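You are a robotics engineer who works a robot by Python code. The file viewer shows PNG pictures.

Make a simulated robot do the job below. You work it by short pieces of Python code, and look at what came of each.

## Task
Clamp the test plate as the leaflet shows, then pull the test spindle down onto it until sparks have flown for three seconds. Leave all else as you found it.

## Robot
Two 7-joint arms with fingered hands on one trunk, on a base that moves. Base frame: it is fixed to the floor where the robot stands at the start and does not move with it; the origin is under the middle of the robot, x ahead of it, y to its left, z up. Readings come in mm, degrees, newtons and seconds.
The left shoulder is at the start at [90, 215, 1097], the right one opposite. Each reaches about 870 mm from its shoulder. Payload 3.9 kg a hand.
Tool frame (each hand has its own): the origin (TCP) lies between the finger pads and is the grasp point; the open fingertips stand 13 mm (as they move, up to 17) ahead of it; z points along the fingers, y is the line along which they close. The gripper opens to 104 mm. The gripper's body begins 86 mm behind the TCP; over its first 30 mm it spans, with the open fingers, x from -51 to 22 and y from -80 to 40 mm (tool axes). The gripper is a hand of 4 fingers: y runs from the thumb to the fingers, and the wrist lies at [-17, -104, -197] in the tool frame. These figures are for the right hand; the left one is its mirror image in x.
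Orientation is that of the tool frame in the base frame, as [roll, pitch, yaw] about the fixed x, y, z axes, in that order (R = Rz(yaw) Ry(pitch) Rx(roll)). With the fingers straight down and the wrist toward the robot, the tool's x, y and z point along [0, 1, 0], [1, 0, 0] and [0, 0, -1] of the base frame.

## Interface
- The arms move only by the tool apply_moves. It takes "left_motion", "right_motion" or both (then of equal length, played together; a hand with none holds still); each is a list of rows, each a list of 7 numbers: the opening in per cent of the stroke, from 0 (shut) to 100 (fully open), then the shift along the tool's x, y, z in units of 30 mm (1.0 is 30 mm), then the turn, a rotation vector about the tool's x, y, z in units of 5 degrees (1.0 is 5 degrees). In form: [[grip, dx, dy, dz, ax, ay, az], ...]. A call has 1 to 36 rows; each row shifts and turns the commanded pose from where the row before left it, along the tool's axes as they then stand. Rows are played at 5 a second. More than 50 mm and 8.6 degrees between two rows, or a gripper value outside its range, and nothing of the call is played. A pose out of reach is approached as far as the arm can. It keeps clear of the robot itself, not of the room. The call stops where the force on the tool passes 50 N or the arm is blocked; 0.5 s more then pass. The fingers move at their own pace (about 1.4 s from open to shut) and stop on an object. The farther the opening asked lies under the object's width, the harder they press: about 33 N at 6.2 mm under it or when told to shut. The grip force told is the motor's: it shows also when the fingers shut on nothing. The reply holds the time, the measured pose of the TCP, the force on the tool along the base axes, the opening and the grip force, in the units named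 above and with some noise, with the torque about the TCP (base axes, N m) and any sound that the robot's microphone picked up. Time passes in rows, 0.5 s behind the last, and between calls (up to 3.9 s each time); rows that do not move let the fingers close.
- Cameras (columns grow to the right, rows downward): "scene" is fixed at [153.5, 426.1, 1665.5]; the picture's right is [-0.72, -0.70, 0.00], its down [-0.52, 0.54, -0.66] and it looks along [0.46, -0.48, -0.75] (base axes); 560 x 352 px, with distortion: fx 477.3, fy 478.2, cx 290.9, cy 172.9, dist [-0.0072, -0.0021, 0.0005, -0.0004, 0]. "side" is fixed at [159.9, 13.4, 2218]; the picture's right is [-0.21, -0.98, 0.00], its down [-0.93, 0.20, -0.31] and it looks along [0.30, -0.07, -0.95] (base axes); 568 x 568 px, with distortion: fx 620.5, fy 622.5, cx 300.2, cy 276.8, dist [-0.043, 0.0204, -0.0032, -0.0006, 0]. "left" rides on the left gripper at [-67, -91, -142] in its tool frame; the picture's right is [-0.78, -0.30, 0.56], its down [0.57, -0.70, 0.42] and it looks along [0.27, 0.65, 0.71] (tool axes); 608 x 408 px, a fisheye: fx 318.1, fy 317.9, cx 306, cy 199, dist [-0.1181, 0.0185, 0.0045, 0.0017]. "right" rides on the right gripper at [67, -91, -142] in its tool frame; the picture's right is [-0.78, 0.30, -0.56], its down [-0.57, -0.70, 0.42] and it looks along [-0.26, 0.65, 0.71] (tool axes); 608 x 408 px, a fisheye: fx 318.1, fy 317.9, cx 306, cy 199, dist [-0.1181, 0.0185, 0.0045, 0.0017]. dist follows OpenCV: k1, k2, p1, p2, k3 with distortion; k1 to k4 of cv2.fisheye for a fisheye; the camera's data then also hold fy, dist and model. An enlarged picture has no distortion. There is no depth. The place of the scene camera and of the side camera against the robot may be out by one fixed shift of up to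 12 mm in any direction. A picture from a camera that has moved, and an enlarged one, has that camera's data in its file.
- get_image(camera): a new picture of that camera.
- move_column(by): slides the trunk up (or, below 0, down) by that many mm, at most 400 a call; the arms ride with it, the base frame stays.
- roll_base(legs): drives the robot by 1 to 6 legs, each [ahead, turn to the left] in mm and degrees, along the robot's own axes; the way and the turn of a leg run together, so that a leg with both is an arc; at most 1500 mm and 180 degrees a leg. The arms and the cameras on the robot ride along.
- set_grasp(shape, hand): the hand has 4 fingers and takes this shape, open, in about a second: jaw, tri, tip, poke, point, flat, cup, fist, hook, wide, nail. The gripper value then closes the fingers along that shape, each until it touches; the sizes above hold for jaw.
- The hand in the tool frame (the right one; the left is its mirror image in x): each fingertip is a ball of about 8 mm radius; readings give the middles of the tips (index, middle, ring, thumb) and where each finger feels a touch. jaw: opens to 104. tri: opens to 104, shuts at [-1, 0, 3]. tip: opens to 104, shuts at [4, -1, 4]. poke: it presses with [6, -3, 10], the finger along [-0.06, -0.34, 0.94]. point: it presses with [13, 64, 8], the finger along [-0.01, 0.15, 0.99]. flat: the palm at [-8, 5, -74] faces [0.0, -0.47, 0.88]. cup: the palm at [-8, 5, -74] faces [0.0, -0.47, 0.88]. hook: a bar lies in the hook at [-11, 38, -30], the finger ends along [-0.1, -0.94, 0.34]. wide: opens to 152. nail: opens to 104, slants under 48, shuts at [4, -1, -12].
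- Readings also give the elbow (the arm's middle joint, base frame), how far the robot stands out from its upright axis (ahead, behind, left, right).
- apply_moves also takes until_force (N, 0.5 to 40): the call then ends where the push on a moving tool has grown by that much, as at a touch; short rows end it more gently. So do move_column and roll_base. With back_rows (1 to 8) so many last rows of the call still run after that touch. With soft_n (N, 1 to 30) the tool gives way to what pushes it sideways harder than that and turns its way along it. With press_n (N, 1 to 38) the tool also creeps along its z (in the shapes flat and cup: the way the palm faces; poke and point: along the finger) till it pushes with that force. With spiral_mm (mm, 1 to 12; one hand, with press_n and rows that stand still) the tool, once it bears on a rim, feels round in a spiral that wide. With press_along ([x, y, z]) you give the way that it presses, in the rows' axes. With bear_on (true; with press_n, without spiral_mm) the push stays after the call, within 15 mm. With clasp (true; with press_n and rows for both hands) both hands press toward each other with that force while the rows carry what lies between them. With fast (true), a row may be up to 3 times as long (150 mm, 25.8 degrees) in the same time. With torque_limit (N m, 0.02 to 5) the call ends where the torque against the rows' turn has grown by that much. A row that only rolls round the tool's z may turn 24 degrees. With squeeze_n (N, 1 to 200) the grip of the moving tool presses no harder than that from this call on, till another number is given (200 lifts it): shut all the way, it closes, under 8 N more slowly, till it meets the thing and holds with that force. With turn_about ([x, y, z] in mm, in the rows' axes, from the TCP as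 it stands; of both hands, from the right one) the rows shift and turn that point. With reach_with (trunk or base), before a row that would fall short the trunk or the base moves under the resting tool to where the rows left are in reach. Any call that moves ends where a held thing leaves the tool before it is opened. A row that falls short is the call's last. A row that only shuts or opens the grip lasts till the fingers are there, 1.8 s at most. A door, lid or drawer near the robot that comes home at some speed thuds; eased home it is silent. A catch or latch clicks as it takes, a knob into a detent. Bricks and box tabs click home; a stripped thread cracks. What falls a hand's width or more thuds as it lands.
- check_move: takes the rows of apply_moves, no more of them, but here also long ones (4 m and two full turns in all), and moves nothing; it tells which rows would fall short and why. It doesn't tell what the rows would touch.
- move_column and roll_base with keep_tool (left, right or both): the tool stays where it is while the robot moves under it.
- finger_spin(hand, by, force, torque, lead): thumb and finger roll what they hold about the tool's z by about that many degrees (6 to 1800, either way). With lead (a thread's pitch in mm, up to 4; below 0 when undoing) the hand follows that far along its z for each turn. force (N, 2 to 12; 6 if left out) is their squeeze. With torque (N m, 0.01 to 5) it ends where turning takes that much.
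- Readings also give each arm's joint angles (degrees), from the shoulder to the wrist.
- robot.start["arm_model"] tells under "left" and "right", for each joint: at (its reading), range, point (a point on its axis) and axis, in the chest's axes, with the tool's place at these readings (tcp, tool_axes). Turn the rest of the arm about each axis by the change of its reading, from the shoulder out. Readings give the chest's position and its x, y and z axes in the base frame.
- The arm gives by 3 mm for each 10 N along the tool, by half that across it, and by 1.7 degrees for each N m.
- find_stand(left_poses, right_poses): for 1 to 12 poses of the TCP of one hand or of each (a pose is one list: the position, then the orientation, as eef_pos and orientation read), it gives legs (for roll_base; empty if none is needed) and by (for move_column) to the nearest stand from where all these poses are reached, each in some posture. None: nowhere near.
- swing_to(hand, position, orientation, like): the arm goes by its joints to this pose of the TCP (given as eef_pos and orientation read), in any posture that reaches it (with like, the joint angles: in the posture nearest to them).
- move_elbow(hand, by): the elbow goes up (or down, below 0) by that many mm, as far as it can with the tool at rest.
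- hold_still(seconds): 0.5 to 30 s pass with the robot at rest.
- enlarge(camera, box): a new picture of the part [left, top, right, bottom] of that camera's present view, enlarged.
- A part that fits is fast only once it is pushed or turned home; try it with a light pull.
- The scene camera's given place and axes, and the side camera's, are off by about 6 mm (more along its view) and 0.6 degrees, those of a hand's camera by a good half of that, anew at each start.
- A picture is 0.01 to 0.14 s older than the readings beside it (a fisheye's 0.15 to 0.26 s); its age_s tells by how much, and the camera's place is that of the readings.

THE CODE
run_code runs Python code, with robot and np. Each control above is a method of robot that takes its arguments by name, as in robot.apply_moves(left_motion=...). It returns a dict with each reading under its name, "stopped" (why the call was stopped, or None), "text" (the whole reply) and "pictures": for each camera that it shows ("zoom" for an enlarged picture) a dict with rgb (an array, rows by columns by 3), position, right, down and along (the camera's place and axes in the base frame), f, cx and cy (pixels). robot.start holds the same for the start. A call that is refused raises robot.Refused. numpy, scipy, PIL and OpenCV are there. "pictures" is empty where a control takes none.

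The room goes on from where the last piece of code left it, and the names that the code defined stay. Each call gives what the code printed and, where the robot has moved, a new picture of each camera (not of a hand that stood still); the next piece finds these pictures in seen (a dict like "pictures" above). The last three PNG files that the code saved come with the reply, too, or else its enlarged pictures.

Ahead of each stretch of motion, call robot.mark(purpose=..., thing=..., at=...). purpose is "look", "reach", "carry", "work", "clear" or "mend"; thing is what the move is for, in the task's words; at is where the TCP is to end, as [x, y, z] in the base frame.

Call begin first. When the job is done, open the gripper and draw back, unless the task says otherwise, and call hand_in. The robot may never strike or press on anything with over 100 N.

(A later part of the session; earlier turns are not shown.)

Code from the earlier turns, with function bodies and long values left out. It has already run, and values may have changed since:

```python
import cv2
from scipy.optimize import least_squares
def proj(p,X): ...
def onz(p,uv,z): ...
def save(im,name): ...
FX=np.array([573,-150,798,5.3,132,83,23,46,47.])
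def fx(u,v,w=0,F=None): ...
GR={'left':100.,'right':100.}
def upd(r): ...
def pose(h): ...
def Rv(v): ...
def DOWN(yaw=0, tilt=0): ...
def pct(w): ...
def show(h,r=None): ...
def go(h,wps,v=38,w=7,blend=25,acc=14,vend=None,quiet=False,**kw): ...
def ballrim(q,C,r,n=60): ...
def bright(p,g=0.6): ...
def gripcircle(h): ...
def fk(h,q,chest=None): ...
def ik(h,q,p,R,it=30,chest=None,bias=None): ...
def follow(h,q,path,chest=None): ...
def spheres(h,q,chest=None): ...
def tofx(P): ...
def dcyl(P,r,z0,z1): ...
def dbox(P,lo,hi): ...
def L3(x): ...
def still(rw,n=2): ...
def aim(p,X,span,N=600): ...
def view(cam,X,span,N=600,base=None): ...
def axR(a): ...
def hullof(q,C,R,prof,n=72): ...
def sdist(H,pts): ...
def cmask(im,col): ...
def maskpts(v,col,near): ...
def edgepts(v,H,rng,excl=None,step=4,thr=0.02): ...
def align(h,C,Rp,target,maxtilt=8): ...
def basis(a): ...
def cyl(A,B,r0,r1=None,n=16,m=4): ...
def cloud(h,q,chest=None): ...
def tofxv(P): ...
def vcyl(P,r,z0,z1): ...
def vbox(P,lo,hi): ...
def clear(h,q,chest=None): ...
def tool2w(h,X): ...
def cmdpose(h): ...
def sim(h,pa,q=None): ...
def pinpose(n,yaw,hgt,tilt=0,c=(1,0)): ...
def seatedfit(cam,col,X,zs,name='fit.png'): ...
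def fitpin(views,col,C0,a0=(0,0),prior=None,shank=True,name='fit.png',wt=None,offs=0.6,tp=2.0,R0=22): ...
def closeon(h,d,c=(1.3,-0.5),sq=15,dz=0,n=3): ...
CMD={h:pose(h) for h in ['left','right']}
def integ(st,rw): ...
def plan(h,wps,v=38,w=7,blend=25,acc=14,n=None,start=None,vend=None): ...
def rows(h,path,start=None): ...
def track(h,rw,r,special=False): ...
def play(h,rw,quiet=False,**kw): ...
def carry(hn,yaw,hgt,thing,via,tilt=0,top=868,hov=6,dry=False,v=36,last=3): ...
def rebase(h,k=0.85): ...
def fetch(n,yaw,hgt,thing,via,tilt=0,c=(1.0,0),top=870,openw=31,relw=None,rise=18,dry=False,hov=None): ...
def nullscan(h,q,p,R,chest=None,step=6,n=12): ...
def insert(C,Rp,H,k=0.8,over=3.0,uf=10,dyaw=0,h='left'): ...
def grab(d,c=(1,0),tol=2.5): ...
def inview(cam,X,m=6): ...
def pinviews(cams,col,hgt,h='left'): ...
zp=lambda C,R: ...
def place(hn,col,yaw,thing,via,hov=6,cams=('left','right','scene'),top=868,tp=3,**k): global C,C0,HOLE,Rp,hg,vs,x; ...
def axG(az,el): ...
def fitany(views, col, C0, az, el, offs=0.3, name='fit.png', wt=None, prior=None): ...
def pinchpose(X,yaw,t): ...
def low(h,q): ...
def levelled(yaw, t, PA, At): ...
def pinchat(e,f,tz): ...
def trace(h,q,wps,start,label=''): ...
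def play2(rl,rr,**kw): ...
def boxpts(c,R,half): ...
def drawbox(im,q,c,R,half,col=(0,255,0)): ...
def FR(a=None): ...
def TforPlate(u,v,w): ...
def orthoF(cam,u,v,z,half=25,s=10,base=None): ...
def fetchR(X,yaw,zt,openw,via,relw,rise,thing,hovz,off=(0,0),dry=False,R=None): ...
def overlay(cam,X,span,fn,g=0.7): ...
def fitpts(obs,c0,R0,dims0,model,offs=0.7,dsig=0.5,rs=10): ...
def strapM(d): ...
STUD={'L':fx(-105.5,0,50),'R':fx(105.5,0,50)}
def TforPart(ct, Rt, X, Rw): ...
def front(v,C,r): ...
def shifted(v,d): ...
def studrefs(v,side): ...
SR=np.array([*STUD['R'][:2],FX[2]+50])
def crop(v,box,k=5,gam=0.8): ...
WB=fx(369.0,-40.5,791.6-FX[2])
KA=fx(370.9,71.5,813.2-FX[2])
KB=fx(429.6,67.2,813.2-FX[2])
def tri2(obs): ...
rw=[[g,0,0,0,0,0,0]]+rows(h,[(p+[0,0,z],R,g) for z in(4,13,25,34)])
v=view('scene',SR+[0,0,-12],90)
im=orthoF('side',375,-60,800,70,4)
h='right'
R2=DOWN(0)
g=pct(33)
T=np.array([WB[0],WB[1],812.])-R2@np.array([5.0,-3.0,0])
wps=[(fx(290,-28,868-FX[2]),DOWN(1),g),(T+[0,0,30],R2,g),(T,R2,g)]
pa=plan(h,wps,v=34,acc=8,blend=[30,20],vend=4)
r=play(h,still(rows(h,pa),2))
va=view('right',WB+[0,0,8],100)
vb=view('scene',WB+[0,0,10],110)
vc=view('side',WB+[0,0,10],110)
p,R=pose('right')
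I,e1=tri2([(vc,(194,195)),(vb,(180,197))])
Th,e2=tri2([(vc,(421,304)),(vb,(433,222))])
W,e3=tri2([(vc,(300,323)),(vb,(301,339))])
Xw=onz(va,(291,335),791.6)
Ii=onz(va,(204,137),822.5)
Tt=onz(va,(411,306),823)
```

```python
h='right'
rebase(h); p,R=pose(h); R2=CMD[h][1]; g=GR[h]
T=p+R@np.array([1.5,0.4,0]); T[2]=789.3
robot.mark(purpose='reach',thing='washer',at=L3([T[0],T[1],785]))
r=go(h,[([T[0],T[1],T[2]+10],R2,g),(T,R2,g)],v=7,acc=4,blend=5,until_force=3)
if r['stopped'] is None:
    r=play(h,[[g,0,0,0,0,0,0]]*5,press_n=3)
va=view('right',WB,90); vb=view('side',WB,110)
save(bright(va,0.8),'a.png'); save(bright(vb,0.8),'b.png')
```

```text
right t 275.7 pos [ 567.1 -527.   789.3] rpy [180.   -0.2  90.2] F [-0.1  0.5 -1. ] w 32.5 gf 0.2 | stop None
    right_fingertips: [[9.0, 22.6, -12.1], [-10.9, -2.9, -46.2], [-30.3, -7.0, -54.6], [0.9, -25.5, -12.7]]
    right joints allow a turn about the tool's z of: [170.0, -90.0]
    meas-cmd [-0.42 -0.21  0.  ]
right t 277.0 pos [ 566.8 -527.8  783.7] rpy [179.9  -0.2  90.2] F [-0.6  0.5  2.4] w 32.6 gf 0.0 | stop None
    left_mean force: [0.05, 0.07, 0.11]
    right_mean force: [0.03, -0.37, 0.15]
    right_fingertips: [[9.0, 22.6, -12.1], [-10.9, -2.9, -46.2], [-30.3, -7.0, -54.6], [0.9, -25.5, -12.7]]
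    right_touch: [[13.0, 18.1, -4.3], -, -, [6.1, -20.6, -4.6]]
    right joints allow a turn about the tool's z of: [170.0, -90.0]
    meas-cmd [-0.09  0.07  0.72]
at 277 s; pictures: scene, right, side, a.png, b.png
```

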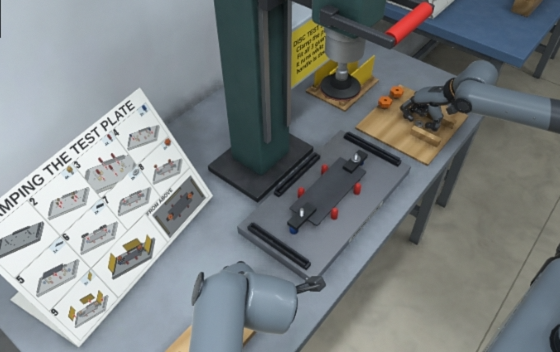

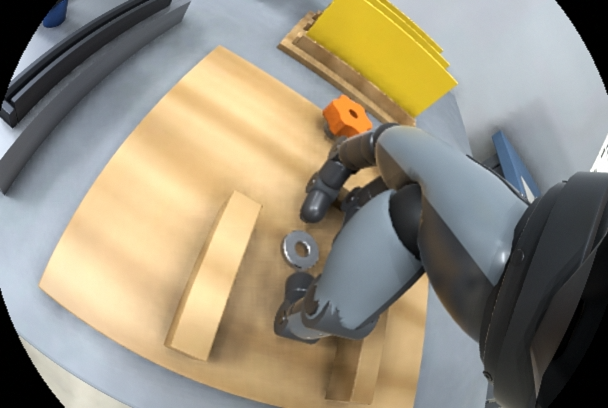

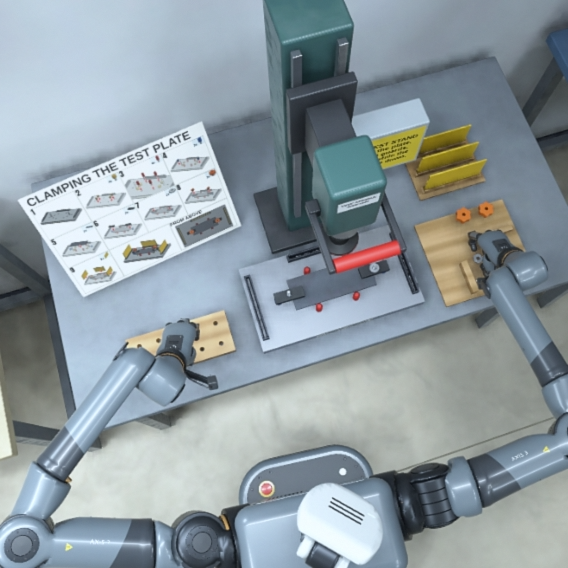

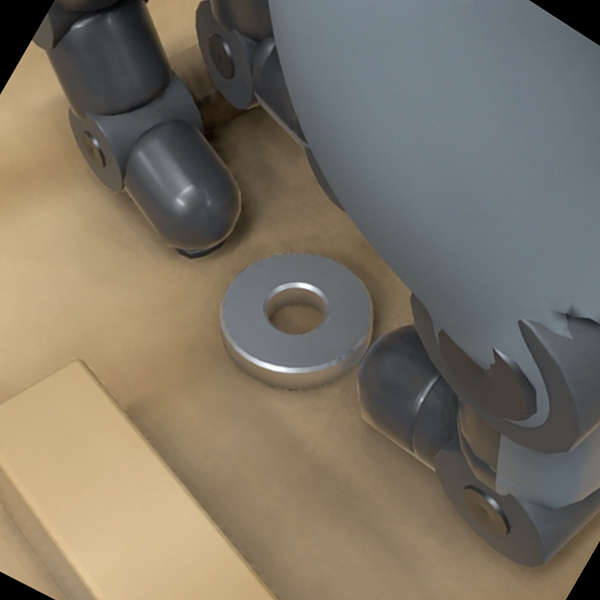

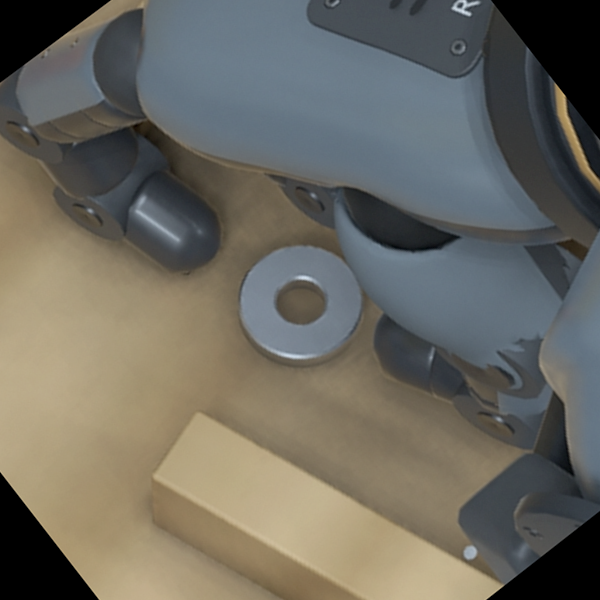

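```python
h='right'
r=play(h,[[0,0,0,0,0,0,0]]*3,press_n=3,squeeze_n=5)
va=view('right',WB,90); vb=view('side',WB,110)
save(bright(va,0.8),'a.png'); save(bright(vb,0.8),'b.png')
```

```text
right t 278.9 pos [ 566.6 -527.4  783.5] rpy [179.9  -0.2  90.2] F [-0.2 -0.8  2.7] w 16.4 gf 5.1 | stop None
    left_mean force: [0.04, -0.19, -0.25]
    right_mean force: [-0.58, -0.45, 3.4]
    right_fingertips: [[7.7, 13.0, -12.3], [-11.0, -2.7, -53.3], [-30.1, -7.1, -60.6], [0.8, -18.6, -13.0]]
    right_touch: [[5.4, 8.6, -6.6], -, -, [1.6, -12.9, -8.7]]
    right joints allow a turn about the tool's z of: [170.0, -90.0]
    meas-cmd [-0.03 -0.12  0.81]
at 279 s; pictures: scene, right, side, a.png, b.png
```

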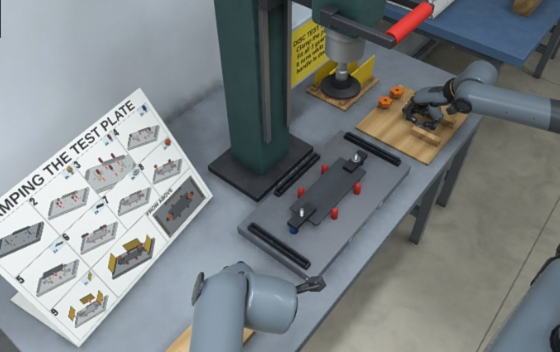

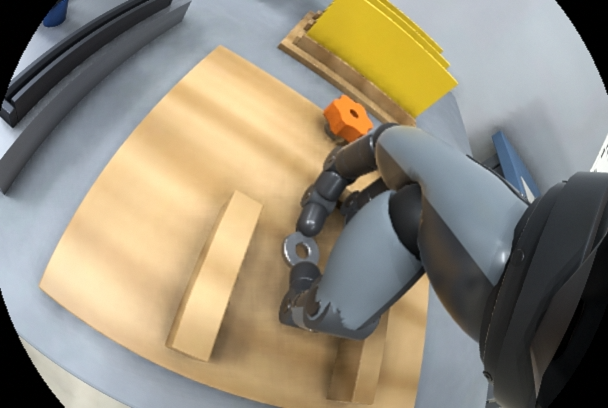

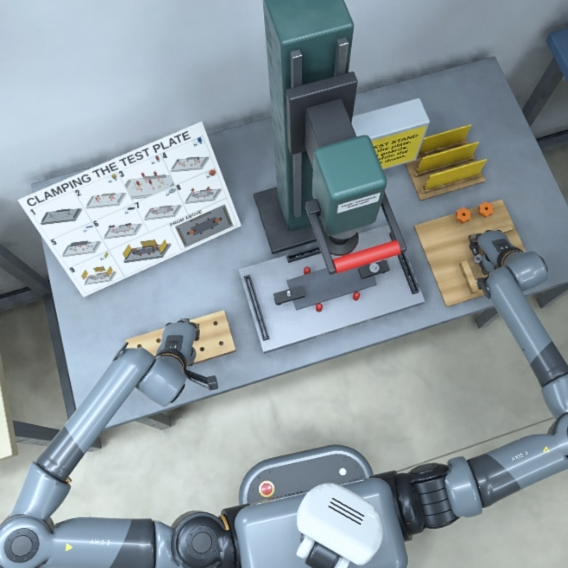

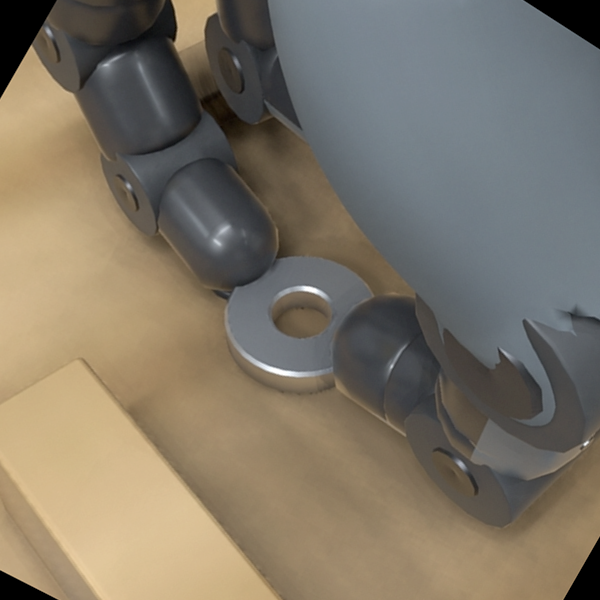

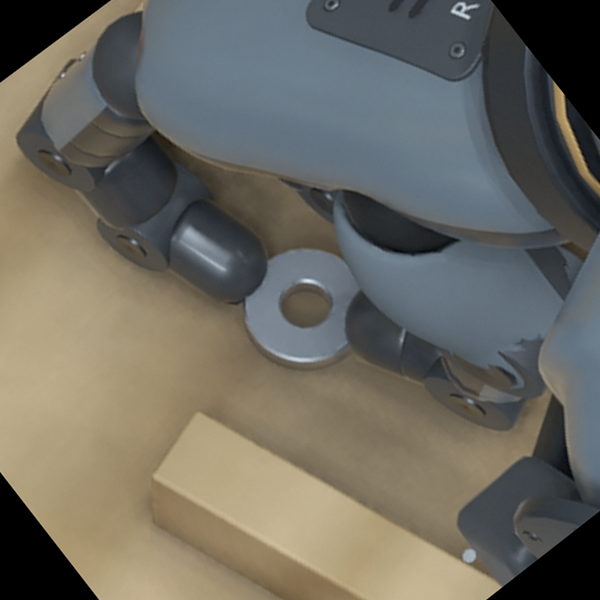

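```python
h='right'
SL=np.array([*STUD['L'][:2],FX[2]+50])
robot.mark(purpose='carry',thing='washer',at=L3(SL))
r=play(h,[[0,0,0,-4/30,0,0,0]]+[[0,0,0,-8/30,0,0,0]]*3)
p,R=pose(h); X=p+R@np.array([4,-4,-7.])
va=view('right',X,80); vb=view('scene',X,90); vc=view('side',X,90)
save(bright(va,0.8),'a.png'); save(bright(vb,0.8),'b.png'); save(bright(vc,0.8),'c.png')
```

```text
right t 280.3 pos [ 567.4 -526.8  809.5] rpy [180.   -0.2  90.2] F [ 0.3 -0.3  0.2] w 14.6 gf 5.5 | stop None
    right_fingertips: [[7.5, 12.6, -11.1], [-10.8, -2.5, -54.8], [-30.4, -5.2, -63.1], [0.7, -19.1, -13.0]]
    right_touch: [[3.8, 7.8, -4.6], -, -, [2.6, -13.1, -5.3]]
    right joints allow a turn about the tool's z of: [170.0, -90.0]
    meas-cmd [ 0.57  0.4  -0.83]
at 280 s; pictures: scene, right, side, a.png, b.png, c.png
```

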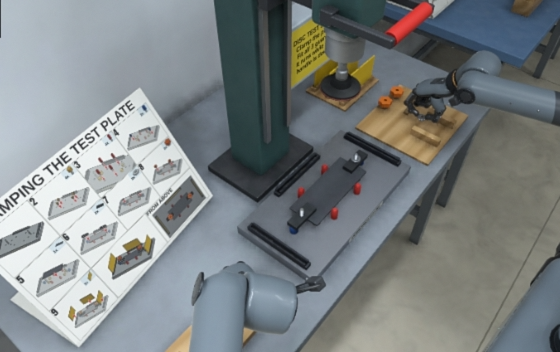

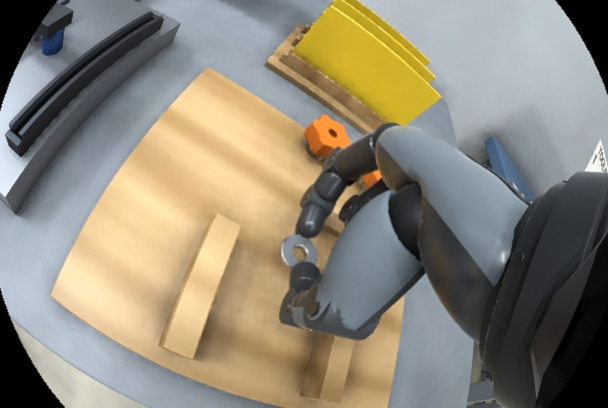

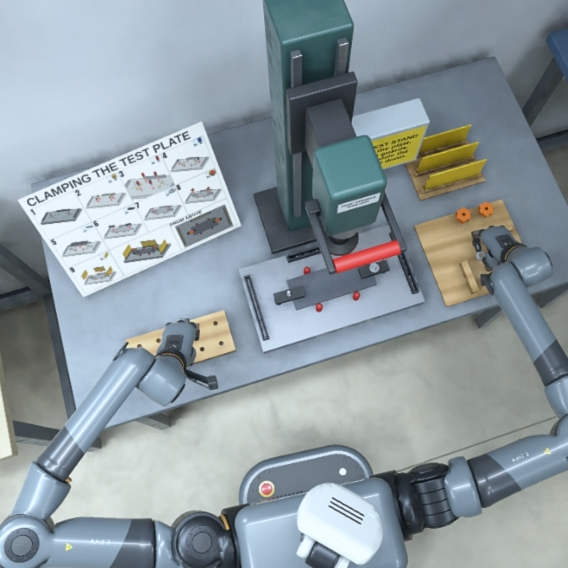

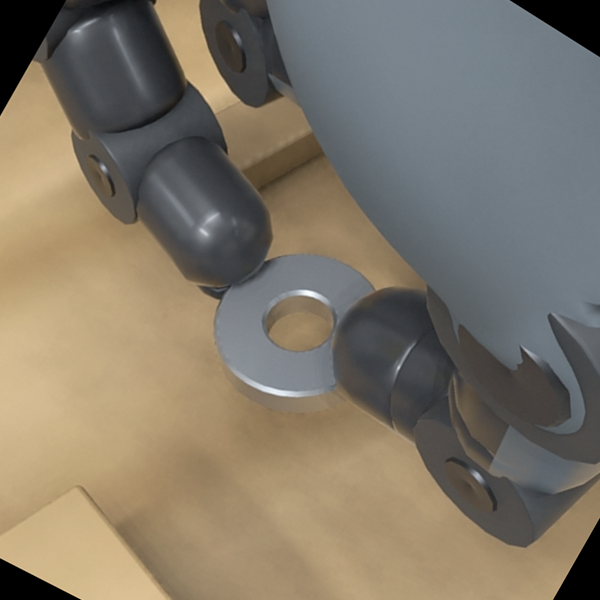

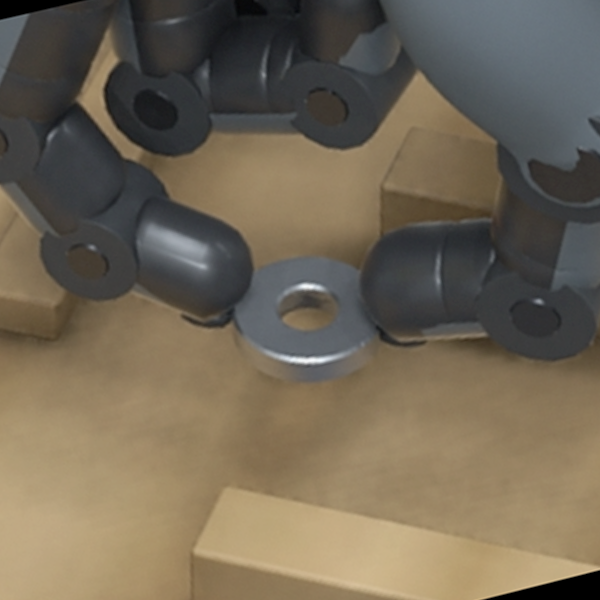

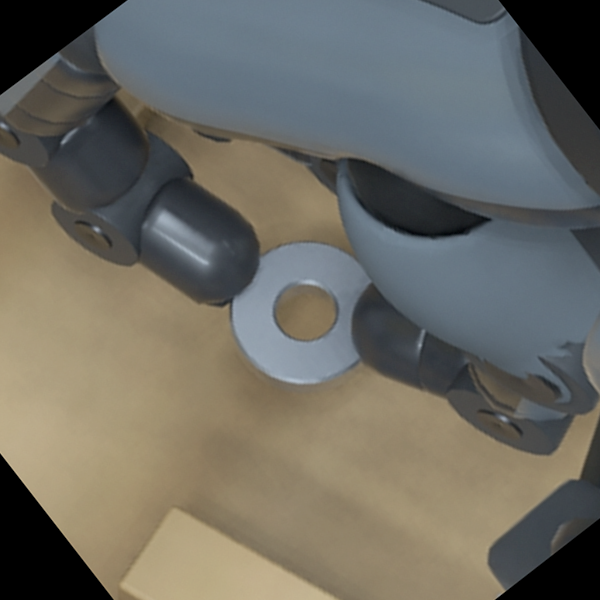

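```python
W,e=tri2([(va,(299.5,320.5)),(vb,(308,305)),(vc,(306.5,312))]); print(R.T@(W-p),e)
ct=R.T@(onz(va,(299.5,320.5),p[2]+6.0)-p); print(ct)
h='right'
rebase(h); p0,R0=CMD[h]; R2=DOWN(0)
T=SL+[0,0,4+5]-R2@ct
wps=[(p0+[0,6,34],R0,0),(fx(200,-40,868-FX[2]),R2,0),(fx(20,-30,872-FX[2]),R2,0),(T+[0,0,14],R2,0),(T,R2,0)]
pa=plan(h,wps,v=28,acc=5,blend=[22,30,30,10],vend=3); print(len(pa),sim(h,pa))
robot.mark(purpose='carry',thing='washer',at=L3(T))
r=play(h,still(rows(h,pa),2))
S=SL+[0,0,2]
va=view('right',S,80); vb=view('left',S,80); vc=view('scene',S,80)
save(bright(va,0.8),'a.png'); save(bright(vb,0.8),'b.png'); save(bright(vc,0.8),'c.png')
for v in(va,vb,vc): print(studrefs(v,'L'), proj(v,[SL]))
```

```text
[ 5.39 -6.19 -7.18] [0.81, 0.53, 0.32]
[ 5.52 -6.2  -5.98]
24 ('clear', (45, 'wrist', 'disc'), 'ikerr', np.float64(0.0), 'q', array([ 62.,  49., -53., 121.,  46., -94.,  74.]))
right t 285.5 pos [567.5 -51.1 857.3] rpy [180.   -0.1  90.1] F [ 0.2 -0.5 -0.6] w 14.5 gf 5.1 | stop None
    left_mean force: [0.42, -0.14, 0.13]
    right_mean force: [0.13, -0.36, -0.31]
    right_fingertips: [[7.5, 12.6, -11.1], [-10.8, -2.5, -54.8], [-30.4, -5.2, -63.1], [0.0, -18.0, -13.6]]
    right_touch: [[3.5, 8.5, -5.4], -, -, [-0.4, -12.9, -5.1]]
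    right joints allow a turn about the tool's z of: [130.0, -230.0]
    meas-cmd [ 0.82  0.36 -0.23]
{'base': array([300.  , 509.39]), 'band': array([300.  , 416.53])} [[300.   308.83]]
{'base': array([300.  , 622.34]), 'band': array([300.  , 459.21])} [[300.   312.72]]
{'base': array([300.  , 552.13]), 'band': array([300. , 427.8])} [[300.   309.16]]
at 286 s; pictures: scene, right, side, a.png, b.png, c.png
```

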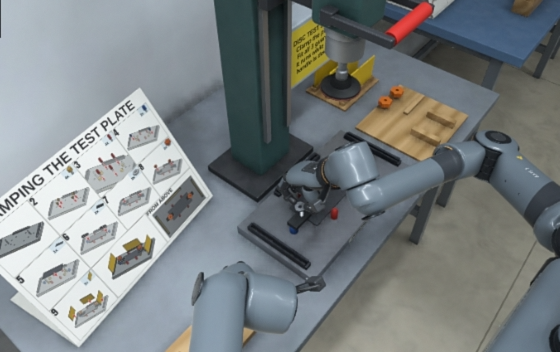

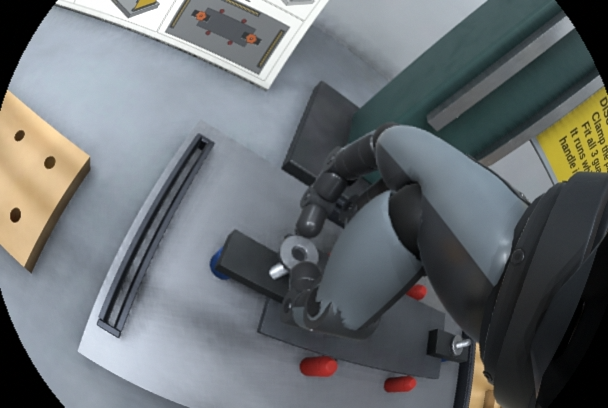

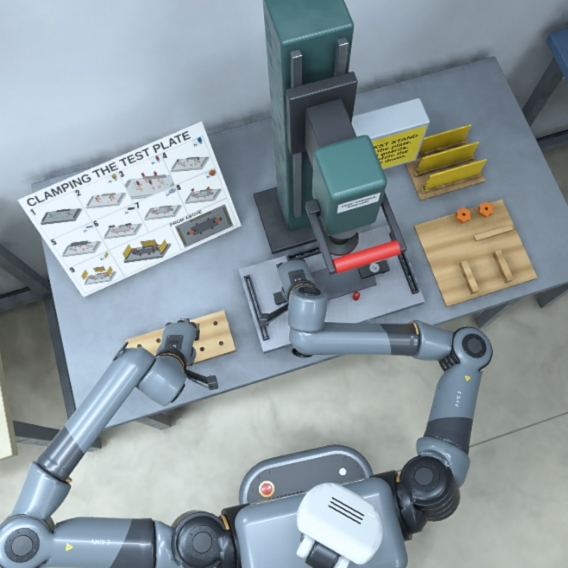

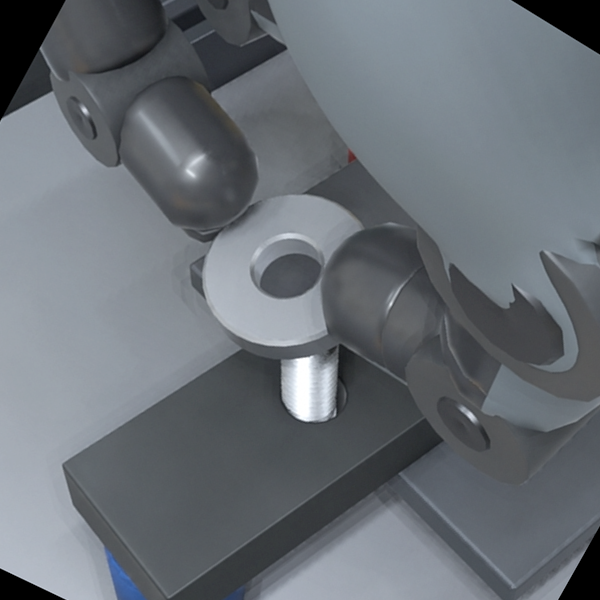

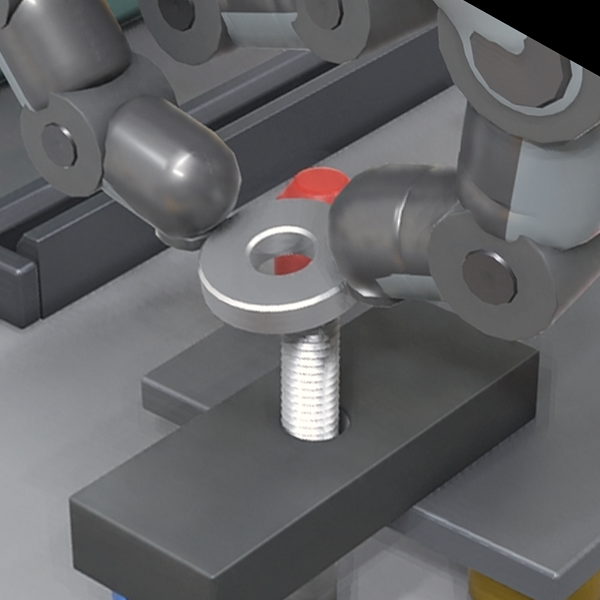

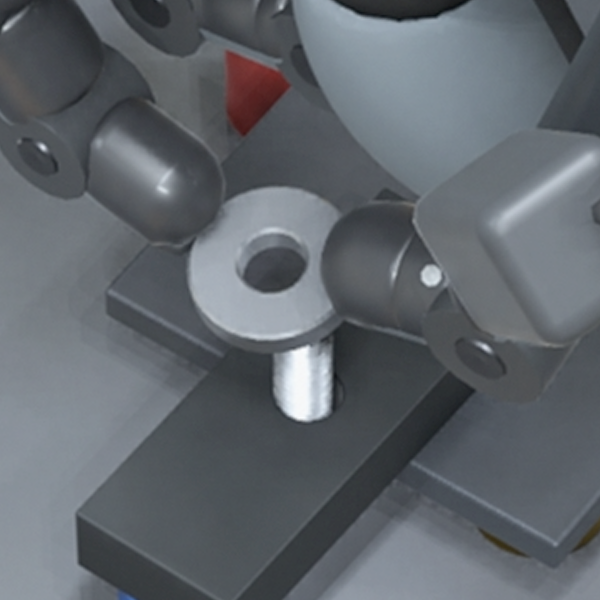

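```python
vold=view('left',np.array([*STUD['L'][:2],830.]),130); pr=proj(vold,[SL])[0]; print('old pred',pr,'shift@80',(np.array([303,199])-pr)*130/80)
def fitring(obs,c0,n0=(0,0,1),r0=(11.3,4.7)):
    # obs: (view, outer pts, inner pts)
    th=np.radians(np.arange(0,360,1.))
    def res(x):
        Rr=Rv([x[3],x[4],0]); out=[]
        for v,o,i in obs:
            for pts,rad in((o,x[5]),(i,x[6])):
                if len(pts)==0: continue
                uv=proj(v,x[:3]+np.c_[np.cos(th)*rad,np.sin(th)*rad,0*th]@Rr.T); cen=uv.mean(0)
                for q in pts:
                    d=np.linalg.norm(uv-q,axis=1); k=d.argmin(); t=uv[(k+1)%360]-uv[k-1]; nn=np.array([t[1],-t[0]]); nn/=np.linalg.norm(nn); out.append((np.array(q)-uv[k])@nn)
        return np.r_[out,(x[5:7]-r0)/0.15]
    r=least_squares(res,np.r_[c0,0,0,r0],loss='soft_l1'); return r.x,r.cost
sa=shifted(va,(9.5,7.5)); sb=shifted(vb,(10.5,2.0)); sc=shifted(vc,(3.5,2.5))
obs=[(sa,[(205,282),(296,195),(285,344),(225,225),(232,328),(345,210)],[(250,268),(288,233),(286,298)]),
     (sb,[(201,268),(265,305),(295,199),(225,297),(320,298)],[(246,254),(284,226),(280,276),(318,247)]),
     (sc,[(190,265),(275,187),(272,340),(212,318),(325,205)],[(236,262),(273,227),(272,293),(309,259)])]
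x,cst=fitring(obs,SL+[0,0,9]); print(cst,'top centre',FR().T@(x[:3]-SL),'normal',FR().T@Rv([x[3],x[4],0])[:,2],x[3:])
p,R=pose('right'); print(R.T@(x[:3]-p))
```

```text
old pred [300.   203.48] shift@80 [ 4.87 -7.27]
40.72515607669196 top centre [-1.48  3.61  9.05] normal [-0.2  -0.02  0.98] [-11.65  -2.21  11.05   4.78]
[ 6.82 -3.9  -6.34]
at 286 s; pictures: 729_zoom.png
```

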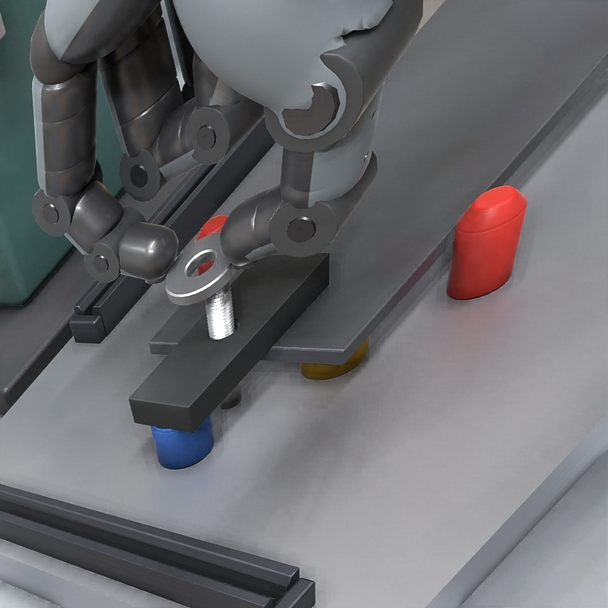

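```python
def fitshifts(views,studx,pts,side):
    # pts: name->(z,{i:uv}); unknown per-view dy and each point's xy
    S_=np.array([*STUD[side][:2],FX[2]+38]); dx=[sx-proj(v,[S_])[0][0] for v,sx in zip(views,studx)]
    names=list(pts); x0=np.r_[np.zeros(len(views)),np.ravel([onz(views[list(pts[n][1])[0]],list(pts[n][1].values())[0],pts[n][0])[:2] for n in names])]
    def res(x):
        out=list(x[:len(views)]/10)
        for j,n in enumerate(names):
            X=np.r_[x[len(views)+2*j:len(views)+2*j+2],pts[n][0]]
            for i,uv in pts[n][1].items(): out+=list(proj(views[i],[X])[0]+[dx[i],x[i]]-uv)
        return out
    r=least_squares(res,x0,loss='soft_l1'); print('cost',r.cost,'dx',np.array(dx),'dy',r.x[:len(views)],{n:tofx(np.r_[r.x[len(views)+2*j:len(views)+2*j+2],pts[n][0]]) for j,n in enumerate(names)})
    return [shifted(v,(dx[i],r.x[i])) for i,v in enumerate(views)]
sa,sb,sc=fitshifts([va,vb,vc],[309.5,310.5,303.5],{'pFL':(824.6,{0:(189,263),1:(141,377),2:(106,290)}),'pNL':(824.6,{0:(519,596),1:(553,577),2:(556,538)}),'sFL':(836.4,{0:(63,465),1:(70,497),2:(77,514)})},'L')
obs=[(s,o[1],o[2]) for s,o in zip((sa,sb,sc),obs)]
x,cst=fitring(obs,SL+[0,0,9]); print(cst,'top centre',FR().T@(x[:3]-SL),'normal',FR().T@Rv([x[3],x[4],0])[:,2],x[3:]); print(R.T@(x[:3]-p))
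```

```text
cost 27.21321889040201 dx [ 9.5 10.5  3.5] dy [ 7.91 -6.95 -2.19] {'pFL': array([-100.4 ,   37.58,  824.6 ]), 'pNL': array([-99.9 , -38.11, 824.6 ]), 'sFL': array([-140.02,   12.34,  836.4 ])}
21.828390682084958 top centre [-0.3   4.68  6.77] normal [-0.21 -0.02  0.98] [-12.04  -2.06  11.11   4.87]
[ 5.74 -2.72 -4.06]
at 286 s; pictures: none, as the robot has not moved
```

```python
h='right'
rebase(h); p,R=CMD[h]; d=FR()@np.array([1.2,-3.7,0])
pa=[(p+d*0.6+[0,0,-0.8],R,0),(p+d+[0,0,-2.6],R,0)]
r=play(h,still(rows(h,pa),2),until_force=2.5)
va=view('right',S,80); vb=view('left',S,80); vc=view('scene',S,80)
save(bright(va,0.8),'a.png'); save(bright(vb,0.8),'b.png'); save(bright(vc,0.8),'c.png')
```

```text
right t 286.5 pos [564.3 -52.9 854.2] rpy [179.9  -0.1  90.1] F [-0.8 -0.2  0.8] w 14.2 gf 5.4 | stop None
    left_mean force: [0.42, 0.19, 0.85]
    right_mean force: [-0.41, -0.04, 0.35]
    right_fingertips: [[7.5, 12.9, -12.4], [-10.8, -2.5, -54.8], [-30.4, -5.2, -63.1], [0.8, -19.4, -13.1]]
    right_touch: [[4.0, 8.2, -5.2], -, -, [0.2, -12.9, -6.0]]
    right joints allow a turn about the tool's z of: [130.0, -230.0]
    meas-cmd [ 0.35 -0.15 -0.37]
at 287 s; pictures: scene, right, side, a.png, b.png, c.png
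```

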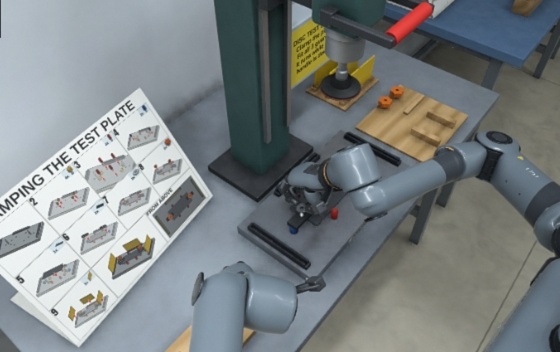

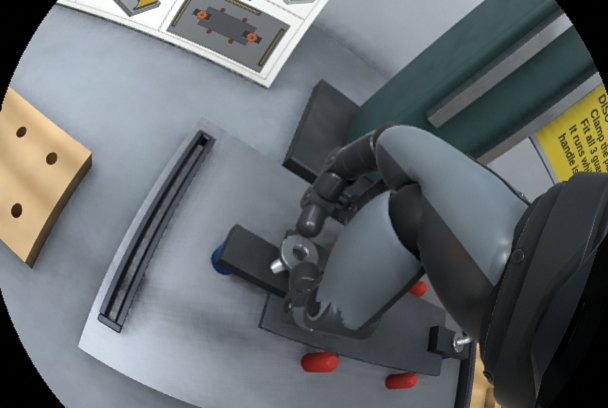

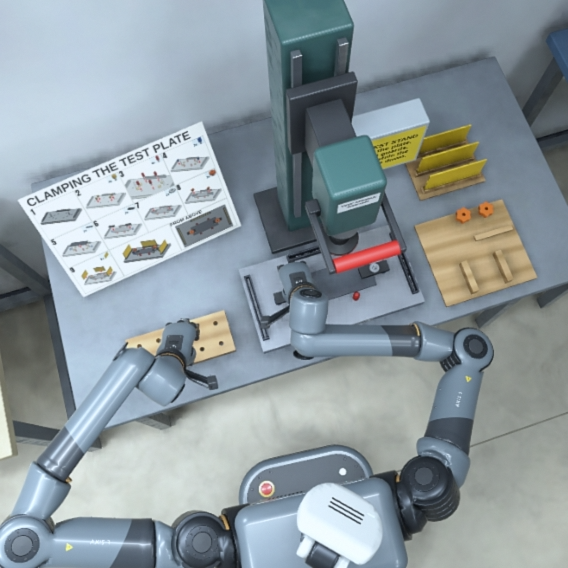

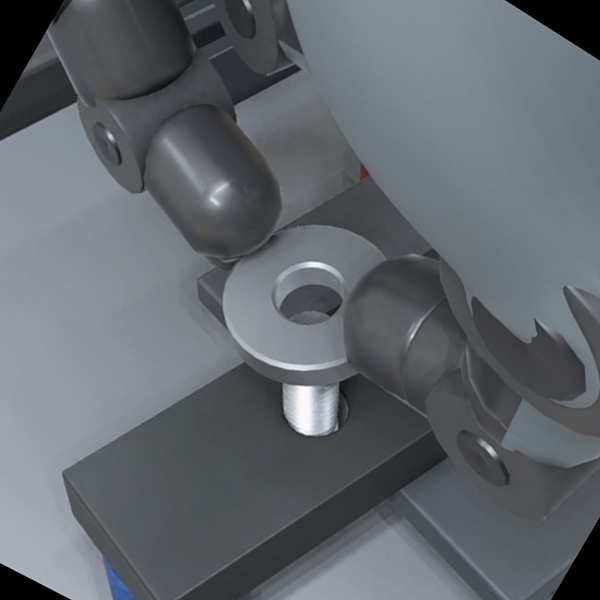

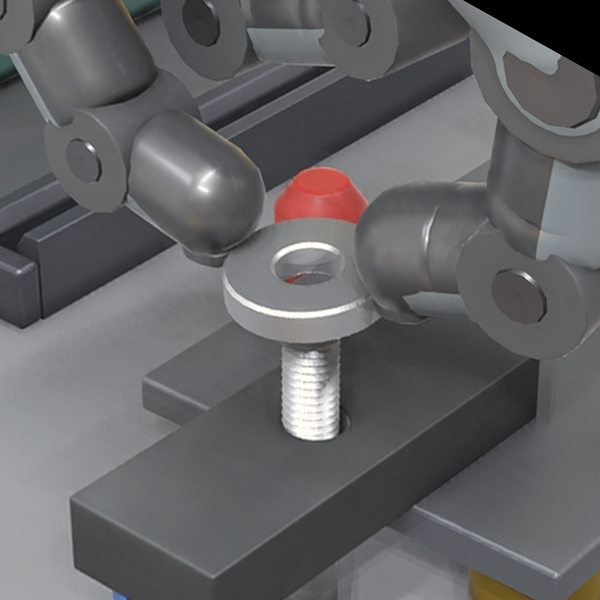

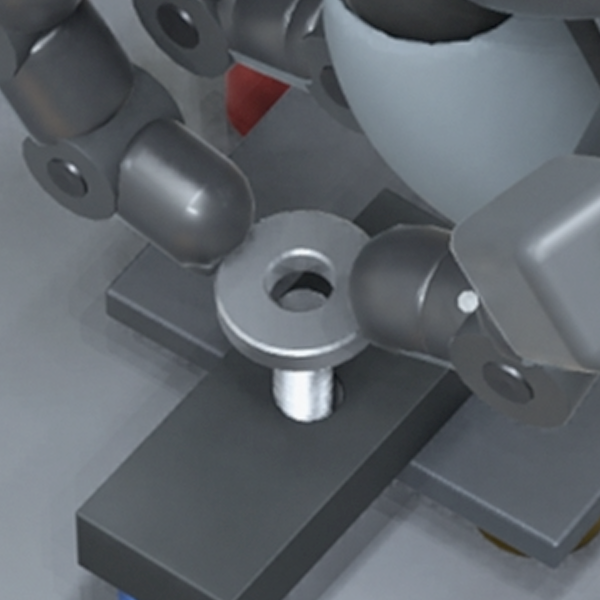

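```python
h='right'
p,R=CMD[h]; d=FR()@np.array([-0.1,-0.6,0])
robot.mark(purpose='carry',thing='washer',at=L3(p+d+[0,0,-18]))
pa=[(p+d+[0,0,-z],R,0) for z in(1,2.2,3.6,5,6.5)]
r=play(h,still(rows(h,pa),1),until_force=2.5)
va=view('right',S,80); vb=view('left',S,80); 
save(np.hstack([bright(va,0.8),bright(vb,0.8)]),'a.png')
```

```text
right t 287.9 pos [563.3 -53.1 848.1] rpy [179.9  -0.1  90.1] F [-0.6  0.5  0. ] w 13.8 gf 5.4 | stop None
    right_fingertips: [[7.7, 12.5, -12.0], [-10.8, -2.5, -54.8], [-30.4, -5.2, -63.1], [0.8, -19.4, -13.1]]
    right_touch: [[4.8, 7.8, -5.3], -, -, [-0.5, -12.7, -5.4]]
    right joints allow a turn about the tool's z of: [130.0, -230.0]
    meas-cmd [-0.03 -0.27  0.02]
at 288 s; pictures: scene, right, side, a.png
```

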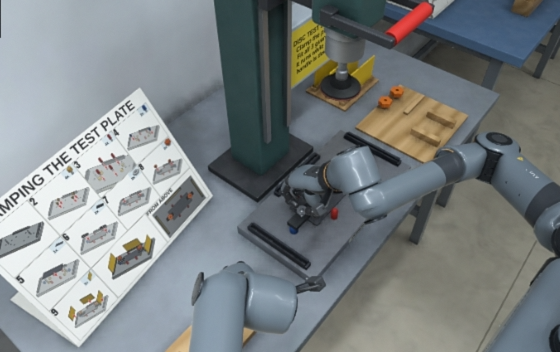

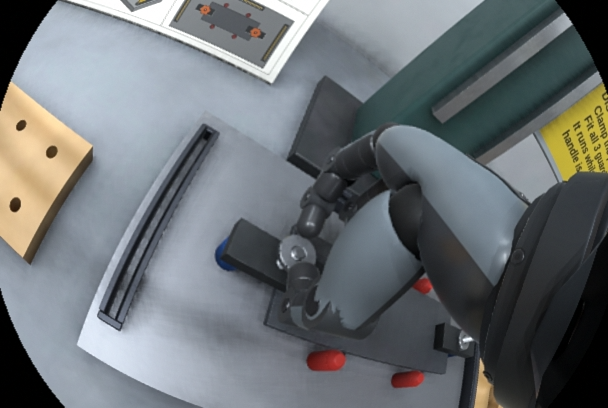

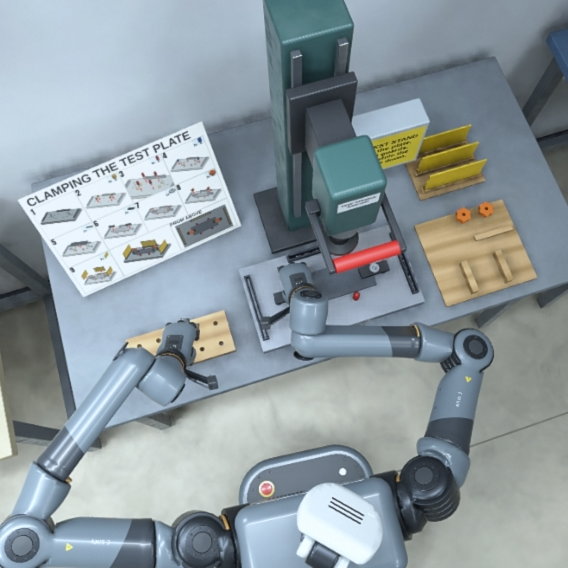

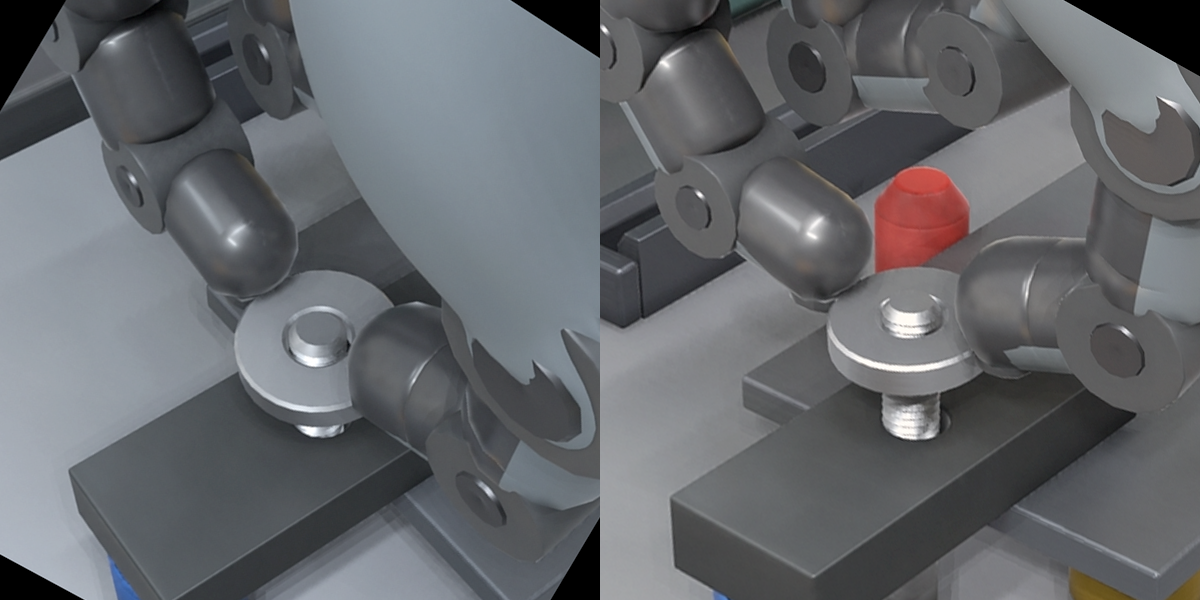

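```python
h='right'
p,R=CMD[h]
pa=[(p+[0,0,-z],R,0) for z in(2.5,5.5,8,9.5)]
r=play(h,rows(h,pa),until_force=2.5)
p,R=CMD[h]; g=pct(32)
robot.mark(purpose='clear',thing='washer',at=L3(p+[0,0,38]))
rw=[[g,0,0,0,0,0,0]]+rows(h,[(p+[0,0,z],R,g) for z in(4,14,28,38)])
r=play(h,rw,squeeze_n=200)
robot.mark(purpose='reach',thing='star knob',at=L3(KA+[0,0,-4]))
r=upd(robot.set_grasp(shape='tip',hand='right')); GR[h]=100; show(h,r); rebase(h)
vb=view('left',SL+[0,0,-12],90); save(bright(vb,0.8),'a.png')
vc=view('scene',(KA+KB)/2+[0,0,-10],110); save(bright(vc,0.7),'b.png')
```

```text
right t 289.0 pos [564.8 -53.7 838. ] rpy [179.9  -0.1  90.1] F [-0.2  0.8  0.6] w 13.7 gf 5.1 | stop None
    right_fingertips: [[7.7, 12.5, -12.0], [-10.8, -2.5, -54.8], [-30.4, -5.2, -63.1], [0.8, -19.4, -13.1]]
    right_touch: [[5.6, 8.1, -4.8], -, -, [-0.2, -13.1, -5.0]]
    right joints allow a turn about the tool's z of: [100.0, -230.0]
    meas-cmd [ 1.03 -0.61 -0.41]
right t 291.3 pos [563.5 -52.1 876.1] rpy [179.9  -0.1  90.1] F [ 0.  -0.7  0. ] w 31.8 gf 0.0 | stop None
    right_fingertips: [[9.1, 22.7, -11.0], [-10.3, -3.4, -46.3], [-29.9, -7.2, -54.1], [0.9, -24.6, -13.2]]
    right joints allow a turn about the tool's z of: [130.0, -230.0]
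    meas-cmd [-0.19  0.69 -0.21]
right t 292.2 pos [563.5 -52.  875.9] rpy [179.9  -0.1  90.1] F [ 0.1  0.5 -0.4] w 92.7 gf 0.1 | stop None
    right_fingertips: [[11.9, 56.4, 3.8], [-10.3, -3.4, -46.3], [-29.9, -7.2, -54.1], [0.2, -58.5, 2.1]]
at 293 s; pictures: scene, right, side, a.png, b.png
```

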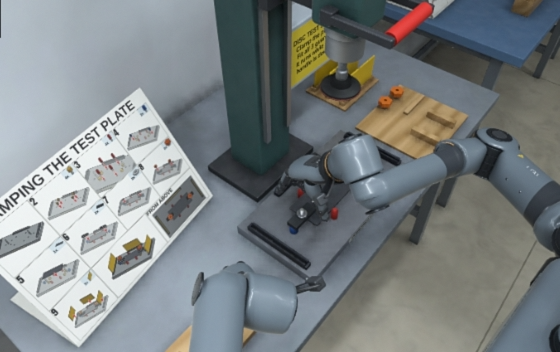

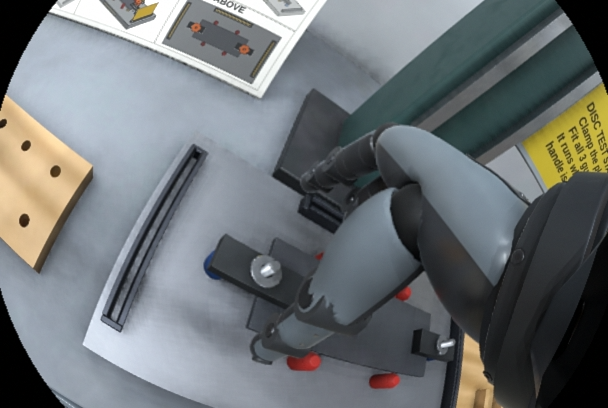

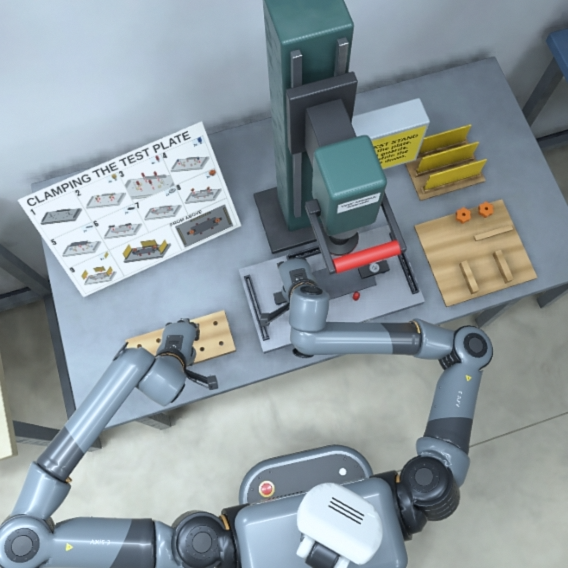

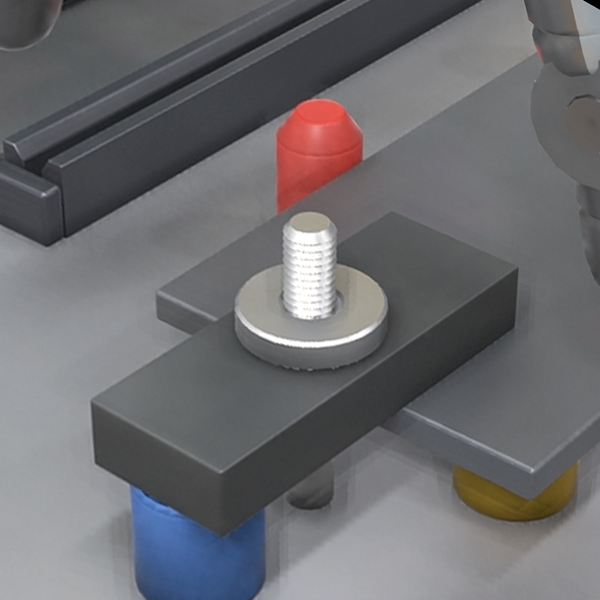

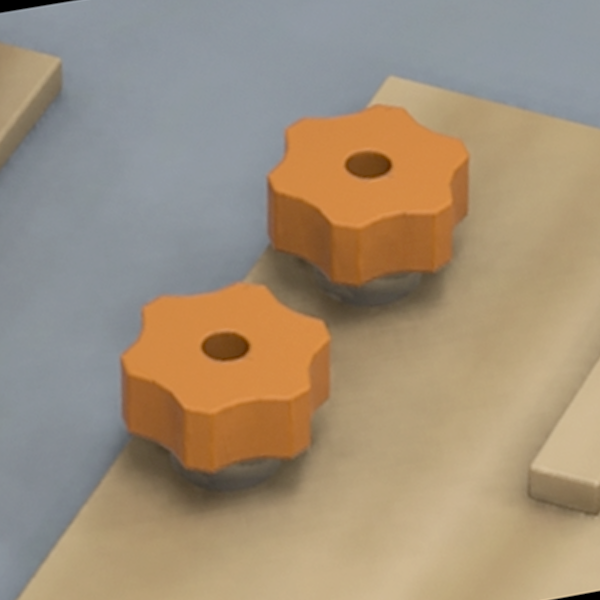

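```python
v=view('left',SL+[0,0,-7],40); g_=v['rgb'].astype(float).mean(2)
prof=g_[220:420,345:365].mean(1); prof=prof-cv2.GaussianBlur(prof[:,None],(1,0),sigmaX=0,sigmaY=12)[:,0] if False else prof-np.convolve(prof,np.ones(21)/21,'same')
prof=prof[12:-12]; per=np.arange(10,35,0.05); amp=[abs((prof*np.hanning(len(prof))*np.exp(2j*np.pi*np.arange(len(prof))/P)).sum()) for P in per]
pz=proj(v,[SL+[0,0,-7],SL+[0,0,-8]]); print('period px',per[np.argmax(amp)],'px/mm',pz[1,1]-pz[0,1],'pitch',per[np.argmax(amp)]/(pz[1,1]-pz[0,1])); save(v['rgb'],'a.png')
h='right'
R2=DOWN(3.7); g=pct(48)
T=np.array([KA[0],KA[1],836.])-R2@np.array([5.8,-3.2,0])
wps=[(fx(-60,-32,880-FX[2]),DOWN(1),pct(85)),(fx(90,-25,882-FX[2]),DOWN(2),pct(60)),(fx(280,40,872-FX[2]),R2,g),(T+[0,0,20],R2,g),(T,R2,g)]
pa=plan(h,wps,v=36,acc=8,blend=[25,30,30,16],vend=4); print(len(pa),sim(h,pa))
print(robot.check_move(right_motion=rows(h,pa))['text'][:200])
```

```text
period px 15.800000000000082 px/mm 12.549914324126462 pitch 1.2589727381345963
19 ('clear', (49, 'wrist', 'disc'), 'ikerr', np.float64(0.0), 'q', array([ 47.,  71., -28.,  69.,  77., -65.,  -1.]))
every row is in reach
right fingertips at the last pose, as now bent (base frame): [[733.0, -506.0, 835.0], [674.0, -532.0, 884.0], [671.0, -551.0, 893.0], [617.0, -524.0, 837.0]]
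at 293 s; pictures: scene, side, a.png
```

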